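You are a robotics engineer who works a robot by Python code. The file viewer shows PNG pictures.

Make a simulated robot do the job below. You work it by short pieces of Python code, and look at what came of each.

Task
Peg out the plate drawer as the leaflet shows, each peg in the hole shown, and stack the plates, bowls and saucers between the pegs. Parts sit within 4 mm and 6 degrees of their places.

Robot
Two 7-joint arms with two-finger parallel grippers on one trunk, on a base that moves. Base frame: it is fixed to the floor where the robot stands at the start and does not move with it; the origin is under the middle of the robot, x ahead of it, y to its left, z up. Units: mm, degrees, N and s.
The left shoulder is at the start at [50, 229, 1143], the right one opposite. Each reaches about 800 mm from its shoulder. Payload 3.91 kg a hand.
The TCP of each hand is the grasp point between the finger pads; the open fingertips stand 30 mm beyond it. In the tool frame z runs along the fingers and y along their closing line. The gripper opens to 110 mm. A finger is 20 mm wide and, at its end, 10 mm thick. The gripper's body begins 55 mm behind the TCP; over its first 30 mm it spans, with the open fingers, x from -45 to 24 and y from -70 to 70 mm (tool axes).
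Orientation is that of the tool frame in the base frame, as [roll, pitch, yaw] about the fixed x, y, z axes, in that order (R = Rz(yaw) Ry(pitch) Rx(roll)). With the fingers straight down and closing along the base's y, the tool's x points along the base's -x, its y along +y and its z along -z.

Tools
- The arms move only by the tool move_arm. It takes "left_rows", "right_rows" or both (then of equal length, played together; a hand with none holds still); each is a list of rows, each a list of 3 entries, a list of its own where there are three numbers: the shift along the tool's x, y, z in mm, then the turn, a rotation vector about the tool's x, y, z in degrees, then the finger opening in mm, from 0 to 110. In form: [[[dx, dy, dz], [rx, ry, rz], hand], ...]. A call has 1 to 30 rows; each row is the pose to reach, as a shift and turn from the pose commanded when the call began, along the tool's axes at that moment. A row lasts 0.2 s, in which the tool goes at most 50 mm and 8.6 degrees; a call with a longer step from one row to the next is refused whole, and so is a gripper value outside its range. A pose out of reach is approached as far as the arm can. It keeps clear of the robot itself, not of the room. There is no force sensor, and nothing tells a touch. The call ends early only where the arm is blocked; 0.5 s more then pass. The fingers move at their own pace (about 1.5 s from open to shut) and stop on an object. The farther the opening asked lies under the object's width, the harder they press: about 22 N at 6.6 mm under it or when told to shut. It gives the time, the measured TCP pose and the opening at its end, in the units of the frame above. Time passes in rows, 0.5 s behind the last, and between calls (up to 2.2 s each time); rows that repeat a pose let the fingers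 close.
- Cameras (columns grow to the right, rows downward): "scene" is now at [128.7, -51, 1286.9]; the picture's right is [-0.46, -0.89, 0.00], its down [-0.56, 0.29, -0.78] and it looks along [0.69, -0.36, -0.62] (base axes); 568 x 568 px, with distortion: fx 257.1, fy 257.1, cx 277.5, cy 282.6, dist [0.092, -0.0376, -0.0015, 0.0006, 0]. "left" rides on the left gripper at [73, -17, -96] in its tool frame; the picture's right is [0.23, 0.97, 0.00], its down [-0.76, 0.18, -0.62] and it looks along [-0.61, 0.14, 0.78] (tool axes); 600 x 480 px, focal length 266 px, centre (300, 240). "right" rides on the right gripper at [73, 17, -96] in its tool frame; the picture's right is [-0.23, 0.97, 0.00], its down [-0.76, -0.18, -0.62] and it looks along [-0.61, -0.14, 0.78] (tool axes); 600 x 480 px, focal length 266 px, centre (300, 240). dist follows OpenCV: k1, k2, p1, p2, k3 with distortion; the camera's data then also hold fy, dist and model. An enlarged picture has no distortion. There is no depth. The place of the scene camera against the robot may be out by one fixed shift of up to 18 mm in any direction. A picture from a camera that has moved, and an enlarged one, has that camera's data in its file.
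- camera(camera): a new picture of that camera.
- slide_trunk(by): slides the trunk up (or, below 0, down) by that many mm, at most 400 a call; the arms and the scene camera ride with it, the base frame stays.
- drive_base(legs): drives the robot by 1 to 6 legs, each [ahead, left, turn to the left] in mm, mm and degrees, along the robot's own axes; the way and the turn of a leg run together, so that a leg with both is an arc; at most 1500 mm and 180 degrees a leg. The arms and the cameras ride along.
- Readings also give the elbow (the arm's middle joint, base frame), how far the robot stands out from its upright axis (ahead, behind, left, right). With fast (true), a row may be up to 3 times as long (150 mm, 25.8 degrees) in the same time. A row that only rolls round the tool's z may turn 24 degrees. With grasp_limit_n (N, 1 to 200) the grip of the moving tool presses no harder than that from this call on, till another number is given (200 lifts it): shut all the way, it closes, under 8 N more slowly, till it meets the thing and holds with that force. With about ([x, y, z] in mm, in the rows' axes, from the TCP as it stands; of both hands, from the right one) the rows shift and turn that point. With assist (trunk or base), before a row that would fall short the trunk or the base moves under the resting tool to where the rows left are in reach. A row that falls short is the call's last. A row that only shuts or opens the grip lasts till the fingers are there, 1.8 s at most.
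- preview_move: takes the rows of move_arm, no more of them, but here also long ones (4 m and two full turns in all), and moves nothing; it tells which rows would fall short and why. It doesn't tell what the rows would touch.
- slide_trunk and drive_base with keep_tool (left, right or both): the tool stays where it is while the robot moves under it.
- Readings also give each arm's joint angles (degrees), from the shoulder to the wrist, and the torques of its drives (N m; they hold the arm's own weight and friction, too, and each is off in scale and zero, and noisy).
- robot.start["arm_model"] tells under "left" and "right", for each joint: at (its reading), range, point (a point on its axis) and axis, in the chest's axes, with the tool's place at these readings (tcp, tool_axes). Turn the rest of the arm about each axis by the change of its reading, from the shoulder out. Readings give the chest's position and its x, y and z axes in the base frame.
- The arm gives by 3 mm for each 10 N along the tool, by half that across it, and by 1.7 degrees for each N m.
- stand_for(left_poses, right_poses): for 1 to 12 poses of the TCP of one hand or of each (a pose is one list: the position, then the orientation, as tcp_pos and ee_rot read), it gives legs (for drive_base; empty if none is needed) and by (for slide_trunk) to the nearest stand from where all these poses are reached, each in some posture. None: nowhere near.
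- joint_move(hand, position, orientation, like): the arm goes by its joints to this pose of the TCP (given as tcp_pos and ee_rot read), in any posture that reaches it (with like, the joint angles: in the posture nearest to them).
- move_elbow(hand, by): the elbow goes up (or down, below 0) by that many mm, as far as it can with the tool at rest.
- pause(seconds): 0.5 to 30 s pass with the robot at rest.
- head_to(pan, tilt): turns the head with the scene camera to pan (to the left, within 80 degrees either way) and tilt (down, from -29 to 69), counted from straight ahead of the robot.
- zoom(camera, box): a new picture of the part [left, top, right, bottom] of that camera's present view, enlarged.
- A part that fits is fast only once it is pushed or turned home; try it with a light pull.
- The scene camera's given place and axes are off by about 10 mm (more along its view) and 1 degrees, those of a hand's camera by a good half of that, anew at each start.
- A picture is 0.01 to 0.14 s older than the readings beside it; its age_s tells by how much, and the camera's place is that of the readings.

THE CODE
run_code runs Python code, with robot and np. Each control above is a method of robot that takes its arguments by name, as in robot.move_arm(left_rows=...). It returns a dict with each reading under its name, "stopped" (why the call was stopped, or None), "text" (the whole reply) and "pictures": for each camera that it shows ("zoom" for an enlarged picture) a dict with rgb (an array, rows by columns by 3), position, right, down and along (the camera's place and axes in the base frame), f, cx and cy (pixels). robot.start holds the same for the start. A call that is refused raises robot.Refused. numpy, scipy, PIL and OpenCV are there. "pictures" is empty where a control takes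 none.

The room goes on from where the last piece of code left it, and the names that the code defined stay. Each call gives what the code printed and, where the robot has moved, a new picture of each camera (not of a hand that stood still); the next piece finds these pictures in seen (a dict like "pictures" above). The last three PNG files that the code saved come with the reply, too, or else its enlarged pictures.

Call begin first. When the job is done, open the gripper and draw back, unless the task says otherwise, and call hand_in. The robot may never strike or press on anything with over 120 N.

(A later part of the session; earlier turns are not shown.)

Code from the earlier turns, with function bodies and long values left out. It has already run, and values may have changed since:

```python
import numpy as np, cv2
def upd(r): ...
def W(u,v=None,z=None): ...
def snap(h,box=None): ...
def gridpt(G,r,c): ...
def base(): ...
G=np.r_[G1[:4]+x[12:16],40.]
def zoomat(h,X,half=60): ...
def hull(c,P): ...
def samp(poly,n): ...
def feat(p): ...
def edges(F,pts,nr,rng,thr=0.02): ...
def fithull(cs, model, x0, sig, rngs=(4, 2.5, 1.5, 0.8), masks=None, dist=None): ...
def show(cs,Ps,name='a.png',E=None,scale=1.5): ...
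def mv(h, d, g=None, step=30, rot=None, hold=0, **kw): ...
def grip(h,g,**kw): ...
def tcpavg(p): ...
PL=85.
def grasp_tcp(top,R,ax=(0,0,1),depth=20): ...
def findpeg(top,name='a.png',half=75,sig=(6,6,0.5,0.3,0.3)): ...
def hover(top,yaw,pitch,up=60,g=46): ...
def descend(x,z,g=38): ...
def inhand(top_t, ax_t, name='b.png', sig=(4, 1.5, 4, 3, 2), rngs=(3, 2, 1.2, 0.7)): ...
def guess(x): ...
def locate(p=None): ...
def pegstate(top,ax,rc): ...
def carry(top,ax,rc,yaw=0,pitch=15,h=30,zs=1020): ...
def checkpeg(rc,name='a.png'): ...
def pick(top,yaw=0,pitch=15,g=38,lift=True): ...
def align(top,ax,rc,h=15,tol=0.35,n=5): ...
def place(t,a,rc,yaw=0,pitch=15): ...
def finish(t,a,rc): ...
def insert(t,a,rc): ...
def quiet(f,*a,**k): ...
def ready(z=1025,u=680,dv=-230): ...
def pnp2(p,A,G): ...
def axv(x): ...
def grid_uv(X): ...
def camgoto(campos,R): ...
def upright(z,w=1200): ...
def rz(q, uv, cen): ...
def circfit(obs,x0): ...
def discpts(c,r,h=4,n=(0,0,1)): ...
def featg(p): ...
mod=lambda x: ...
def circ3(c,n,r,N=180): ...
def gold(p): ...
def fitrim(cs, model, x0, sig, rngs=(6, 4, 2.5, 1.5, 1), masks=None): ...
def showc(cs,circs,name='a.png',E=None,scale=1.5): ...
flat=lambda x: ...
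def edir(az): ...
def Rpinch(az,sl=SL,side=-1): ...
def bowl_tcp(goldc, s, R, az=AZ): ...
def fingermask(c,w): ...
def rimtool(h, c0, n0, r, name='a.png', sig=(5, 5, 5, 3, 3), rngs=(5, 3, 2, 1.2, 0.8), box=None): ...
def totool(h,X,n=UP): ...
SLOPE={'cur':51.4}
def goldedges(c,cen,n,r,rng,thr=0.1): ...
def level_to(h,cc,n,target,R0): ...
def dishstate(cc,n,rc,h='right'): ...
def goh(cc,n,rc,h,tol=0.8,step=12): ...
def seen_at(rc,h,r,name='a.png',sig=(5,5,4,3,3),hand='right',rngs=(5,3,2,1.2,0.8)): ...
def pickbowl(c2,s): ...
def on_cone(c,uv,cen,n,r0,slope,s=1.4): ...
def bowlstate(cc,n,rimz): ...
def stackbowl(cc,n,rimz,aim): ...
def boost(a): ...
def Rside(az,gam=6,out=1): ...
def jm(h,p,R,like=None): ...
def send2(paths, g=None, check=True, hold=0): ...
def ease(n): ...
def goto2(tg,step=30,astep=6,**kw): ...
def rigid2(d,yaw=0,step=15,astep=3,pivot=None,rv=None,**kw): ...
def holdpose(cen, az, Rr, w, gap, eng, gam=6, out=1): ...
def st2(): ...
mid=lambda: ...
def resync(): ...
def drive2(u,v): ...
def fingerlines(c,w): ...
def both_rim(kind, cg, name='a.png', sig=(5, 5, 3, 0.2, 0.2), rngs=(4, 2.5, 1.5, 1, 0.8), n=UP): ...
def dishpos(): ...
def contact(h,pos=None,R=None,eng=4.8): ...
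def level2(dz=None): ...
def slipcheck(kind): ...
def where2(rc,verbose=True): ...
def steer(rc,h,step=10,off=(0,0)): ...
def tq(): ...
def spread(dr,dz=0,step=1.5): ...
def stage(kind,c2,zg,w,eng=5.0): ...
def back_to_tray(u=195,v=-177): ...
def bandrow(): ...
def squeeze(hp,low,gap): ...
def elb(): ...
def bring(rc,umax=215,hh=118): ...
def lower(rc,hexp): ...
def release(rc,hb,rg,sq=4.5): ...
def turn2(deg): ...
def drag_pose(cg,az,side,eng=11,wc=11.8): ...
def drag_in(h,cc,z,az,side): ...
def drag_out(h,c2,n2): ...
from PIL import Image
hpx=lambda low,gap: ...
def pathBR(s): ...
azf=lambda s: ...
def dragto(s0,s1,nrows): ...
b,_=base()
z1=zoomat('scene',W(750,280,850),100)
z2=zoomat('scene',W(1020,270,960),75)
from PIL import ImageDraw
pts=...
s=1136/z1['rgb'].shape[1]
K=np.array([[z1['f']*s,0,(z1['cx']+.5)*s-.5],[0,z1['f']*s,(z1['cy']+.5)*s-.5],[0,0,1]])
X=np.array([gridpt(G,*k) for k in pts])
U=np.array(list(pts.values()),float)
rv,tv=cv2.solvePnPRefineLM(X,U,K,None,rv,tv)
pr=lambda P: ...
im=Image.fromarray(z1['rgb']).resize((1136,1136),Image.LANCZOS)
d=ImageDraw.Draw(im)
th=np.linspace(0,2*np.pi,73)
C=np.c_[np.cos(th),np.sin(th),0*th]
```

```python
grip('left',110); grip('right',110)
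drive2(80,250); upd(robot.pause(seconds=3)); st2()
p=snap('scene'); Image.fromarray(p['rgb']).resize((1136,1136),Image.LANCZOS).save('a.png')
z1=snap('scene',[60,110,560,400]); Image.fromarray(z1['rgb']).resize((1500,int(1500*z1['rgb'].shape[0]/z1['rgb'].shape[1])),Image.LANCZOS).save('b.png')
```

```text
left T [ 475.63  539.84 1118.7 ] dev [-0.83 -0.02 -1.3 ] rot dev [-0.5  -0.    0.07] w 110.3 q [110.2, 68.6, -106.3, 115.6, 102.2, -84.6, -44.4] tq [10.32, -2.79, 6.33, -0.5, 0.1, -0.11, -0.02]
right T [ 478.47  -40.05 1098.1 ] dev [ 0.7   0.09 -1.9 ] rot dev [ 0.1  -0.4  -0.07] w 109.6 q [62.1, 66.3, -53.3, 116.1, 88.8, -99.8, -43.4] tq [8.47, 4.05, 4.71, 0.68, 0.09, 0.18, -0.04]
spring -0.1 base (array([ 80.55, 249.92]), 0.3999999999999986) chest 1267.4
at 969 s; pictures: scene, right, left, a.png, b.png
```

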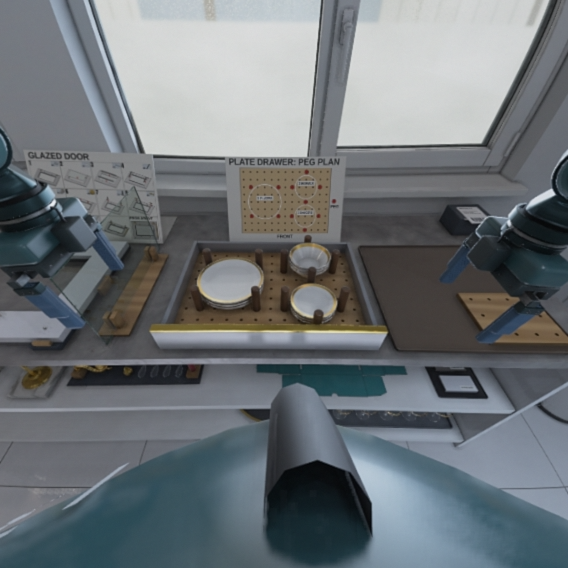

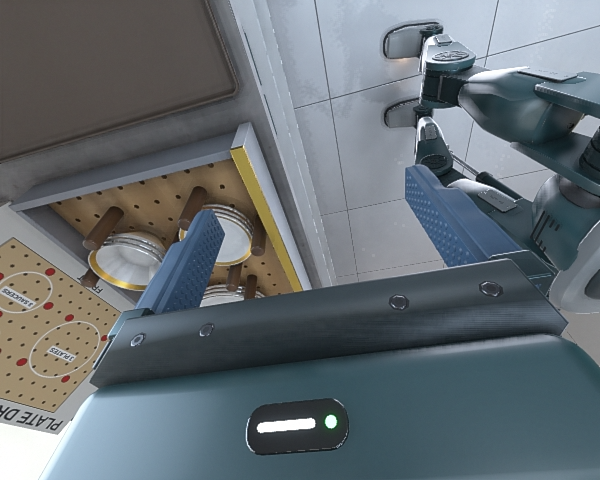

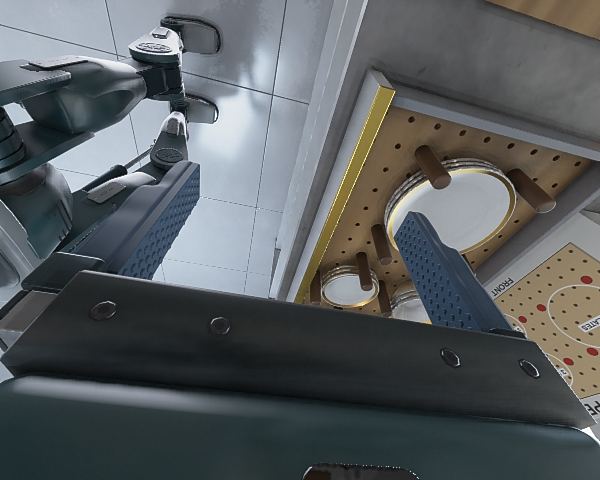

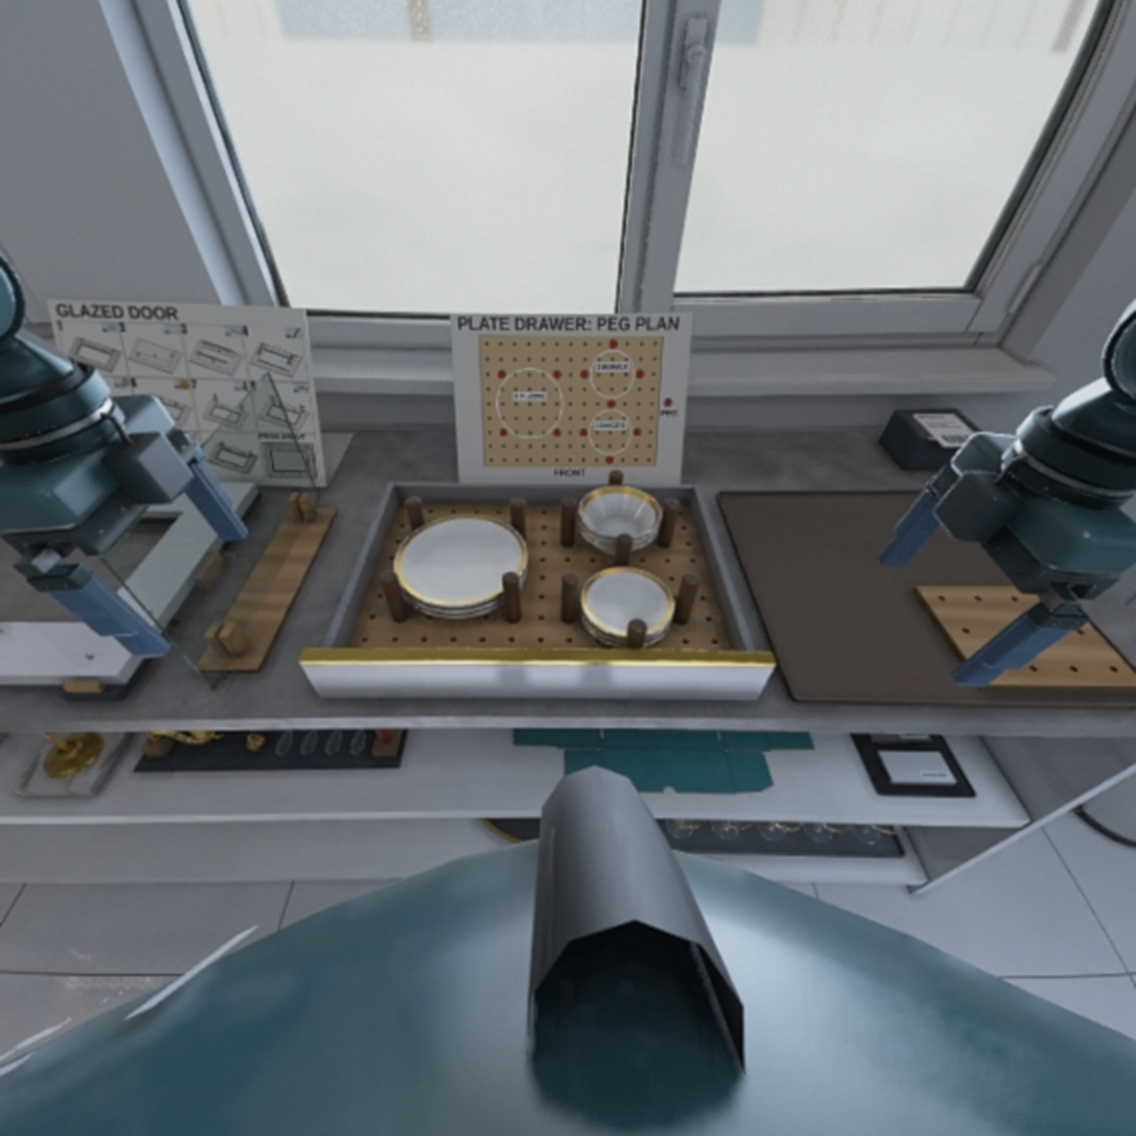

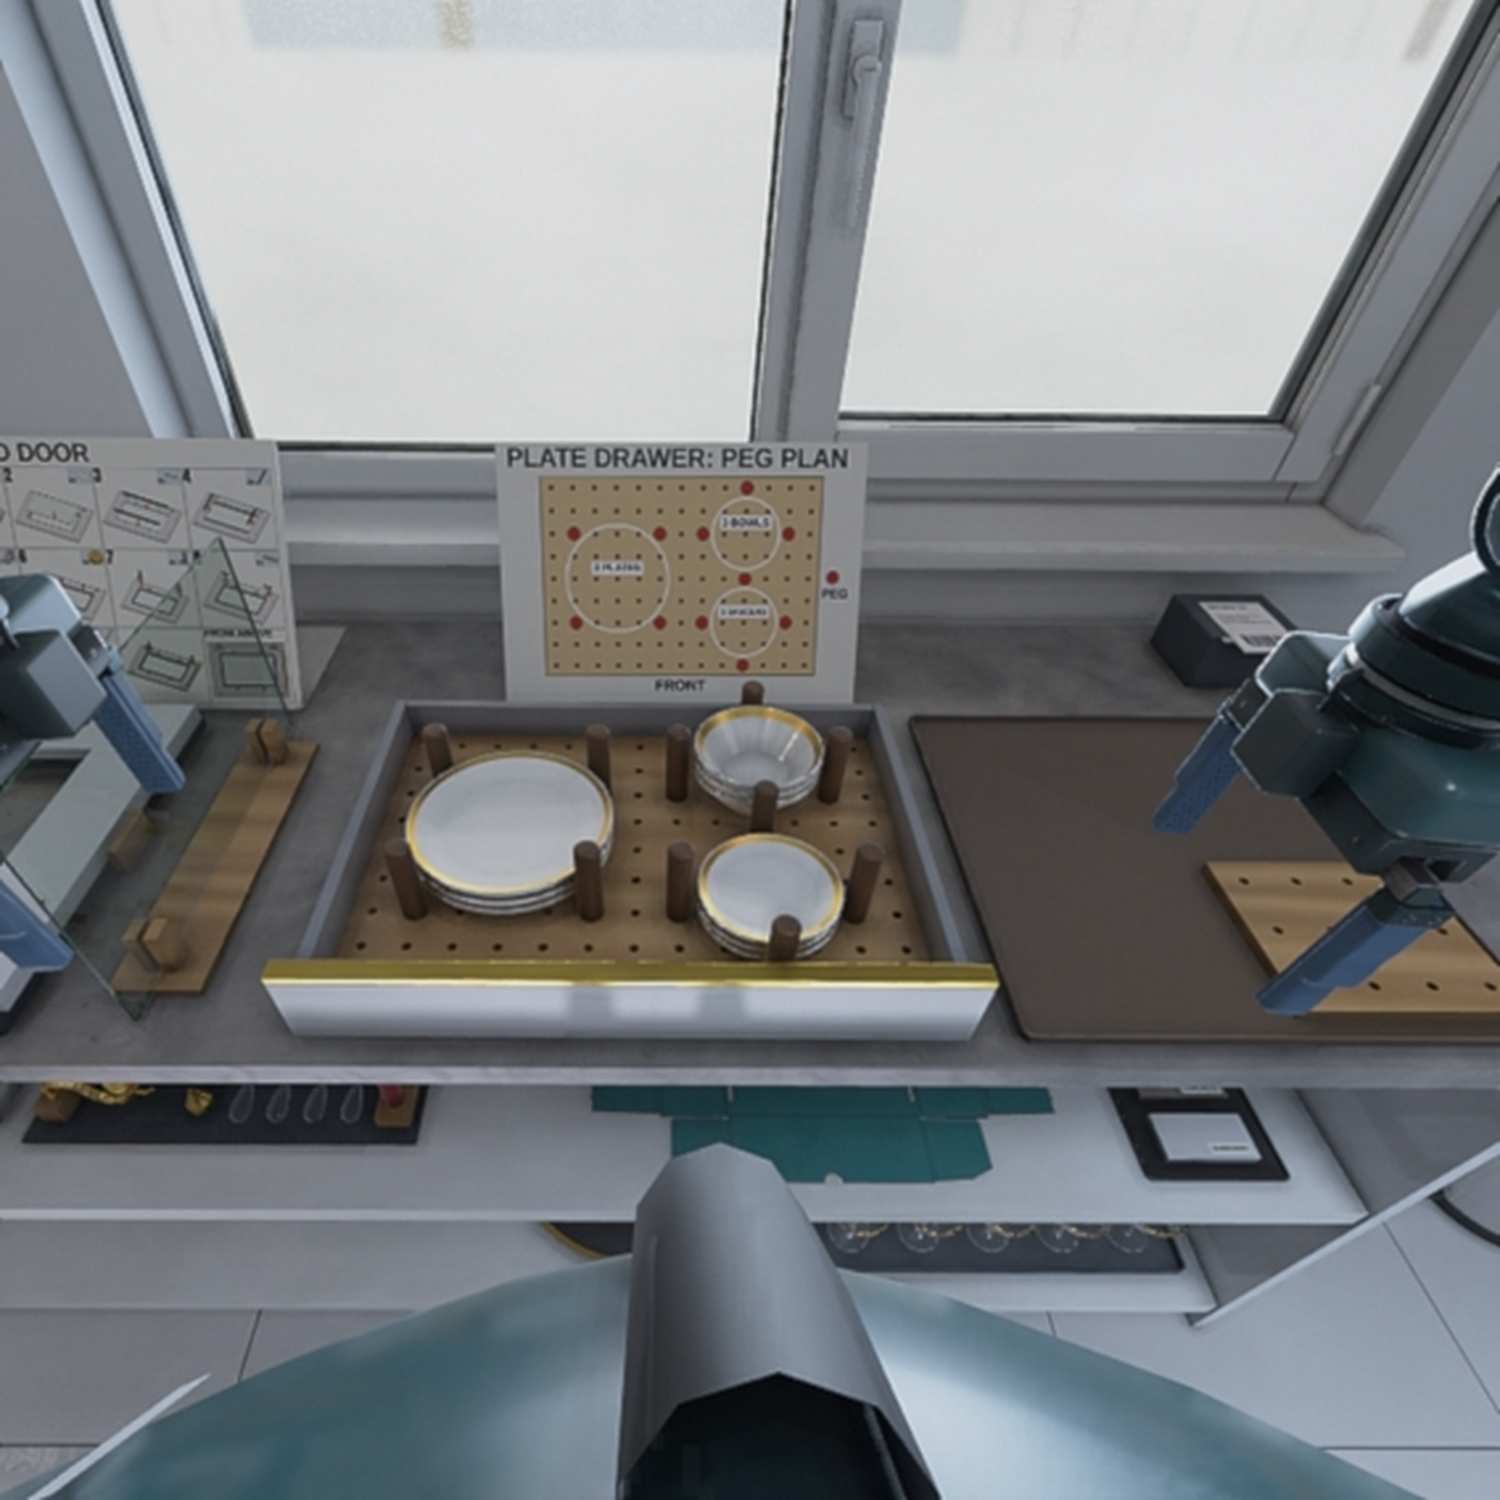

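Request:
hand_in()

```text
Handed in.
```

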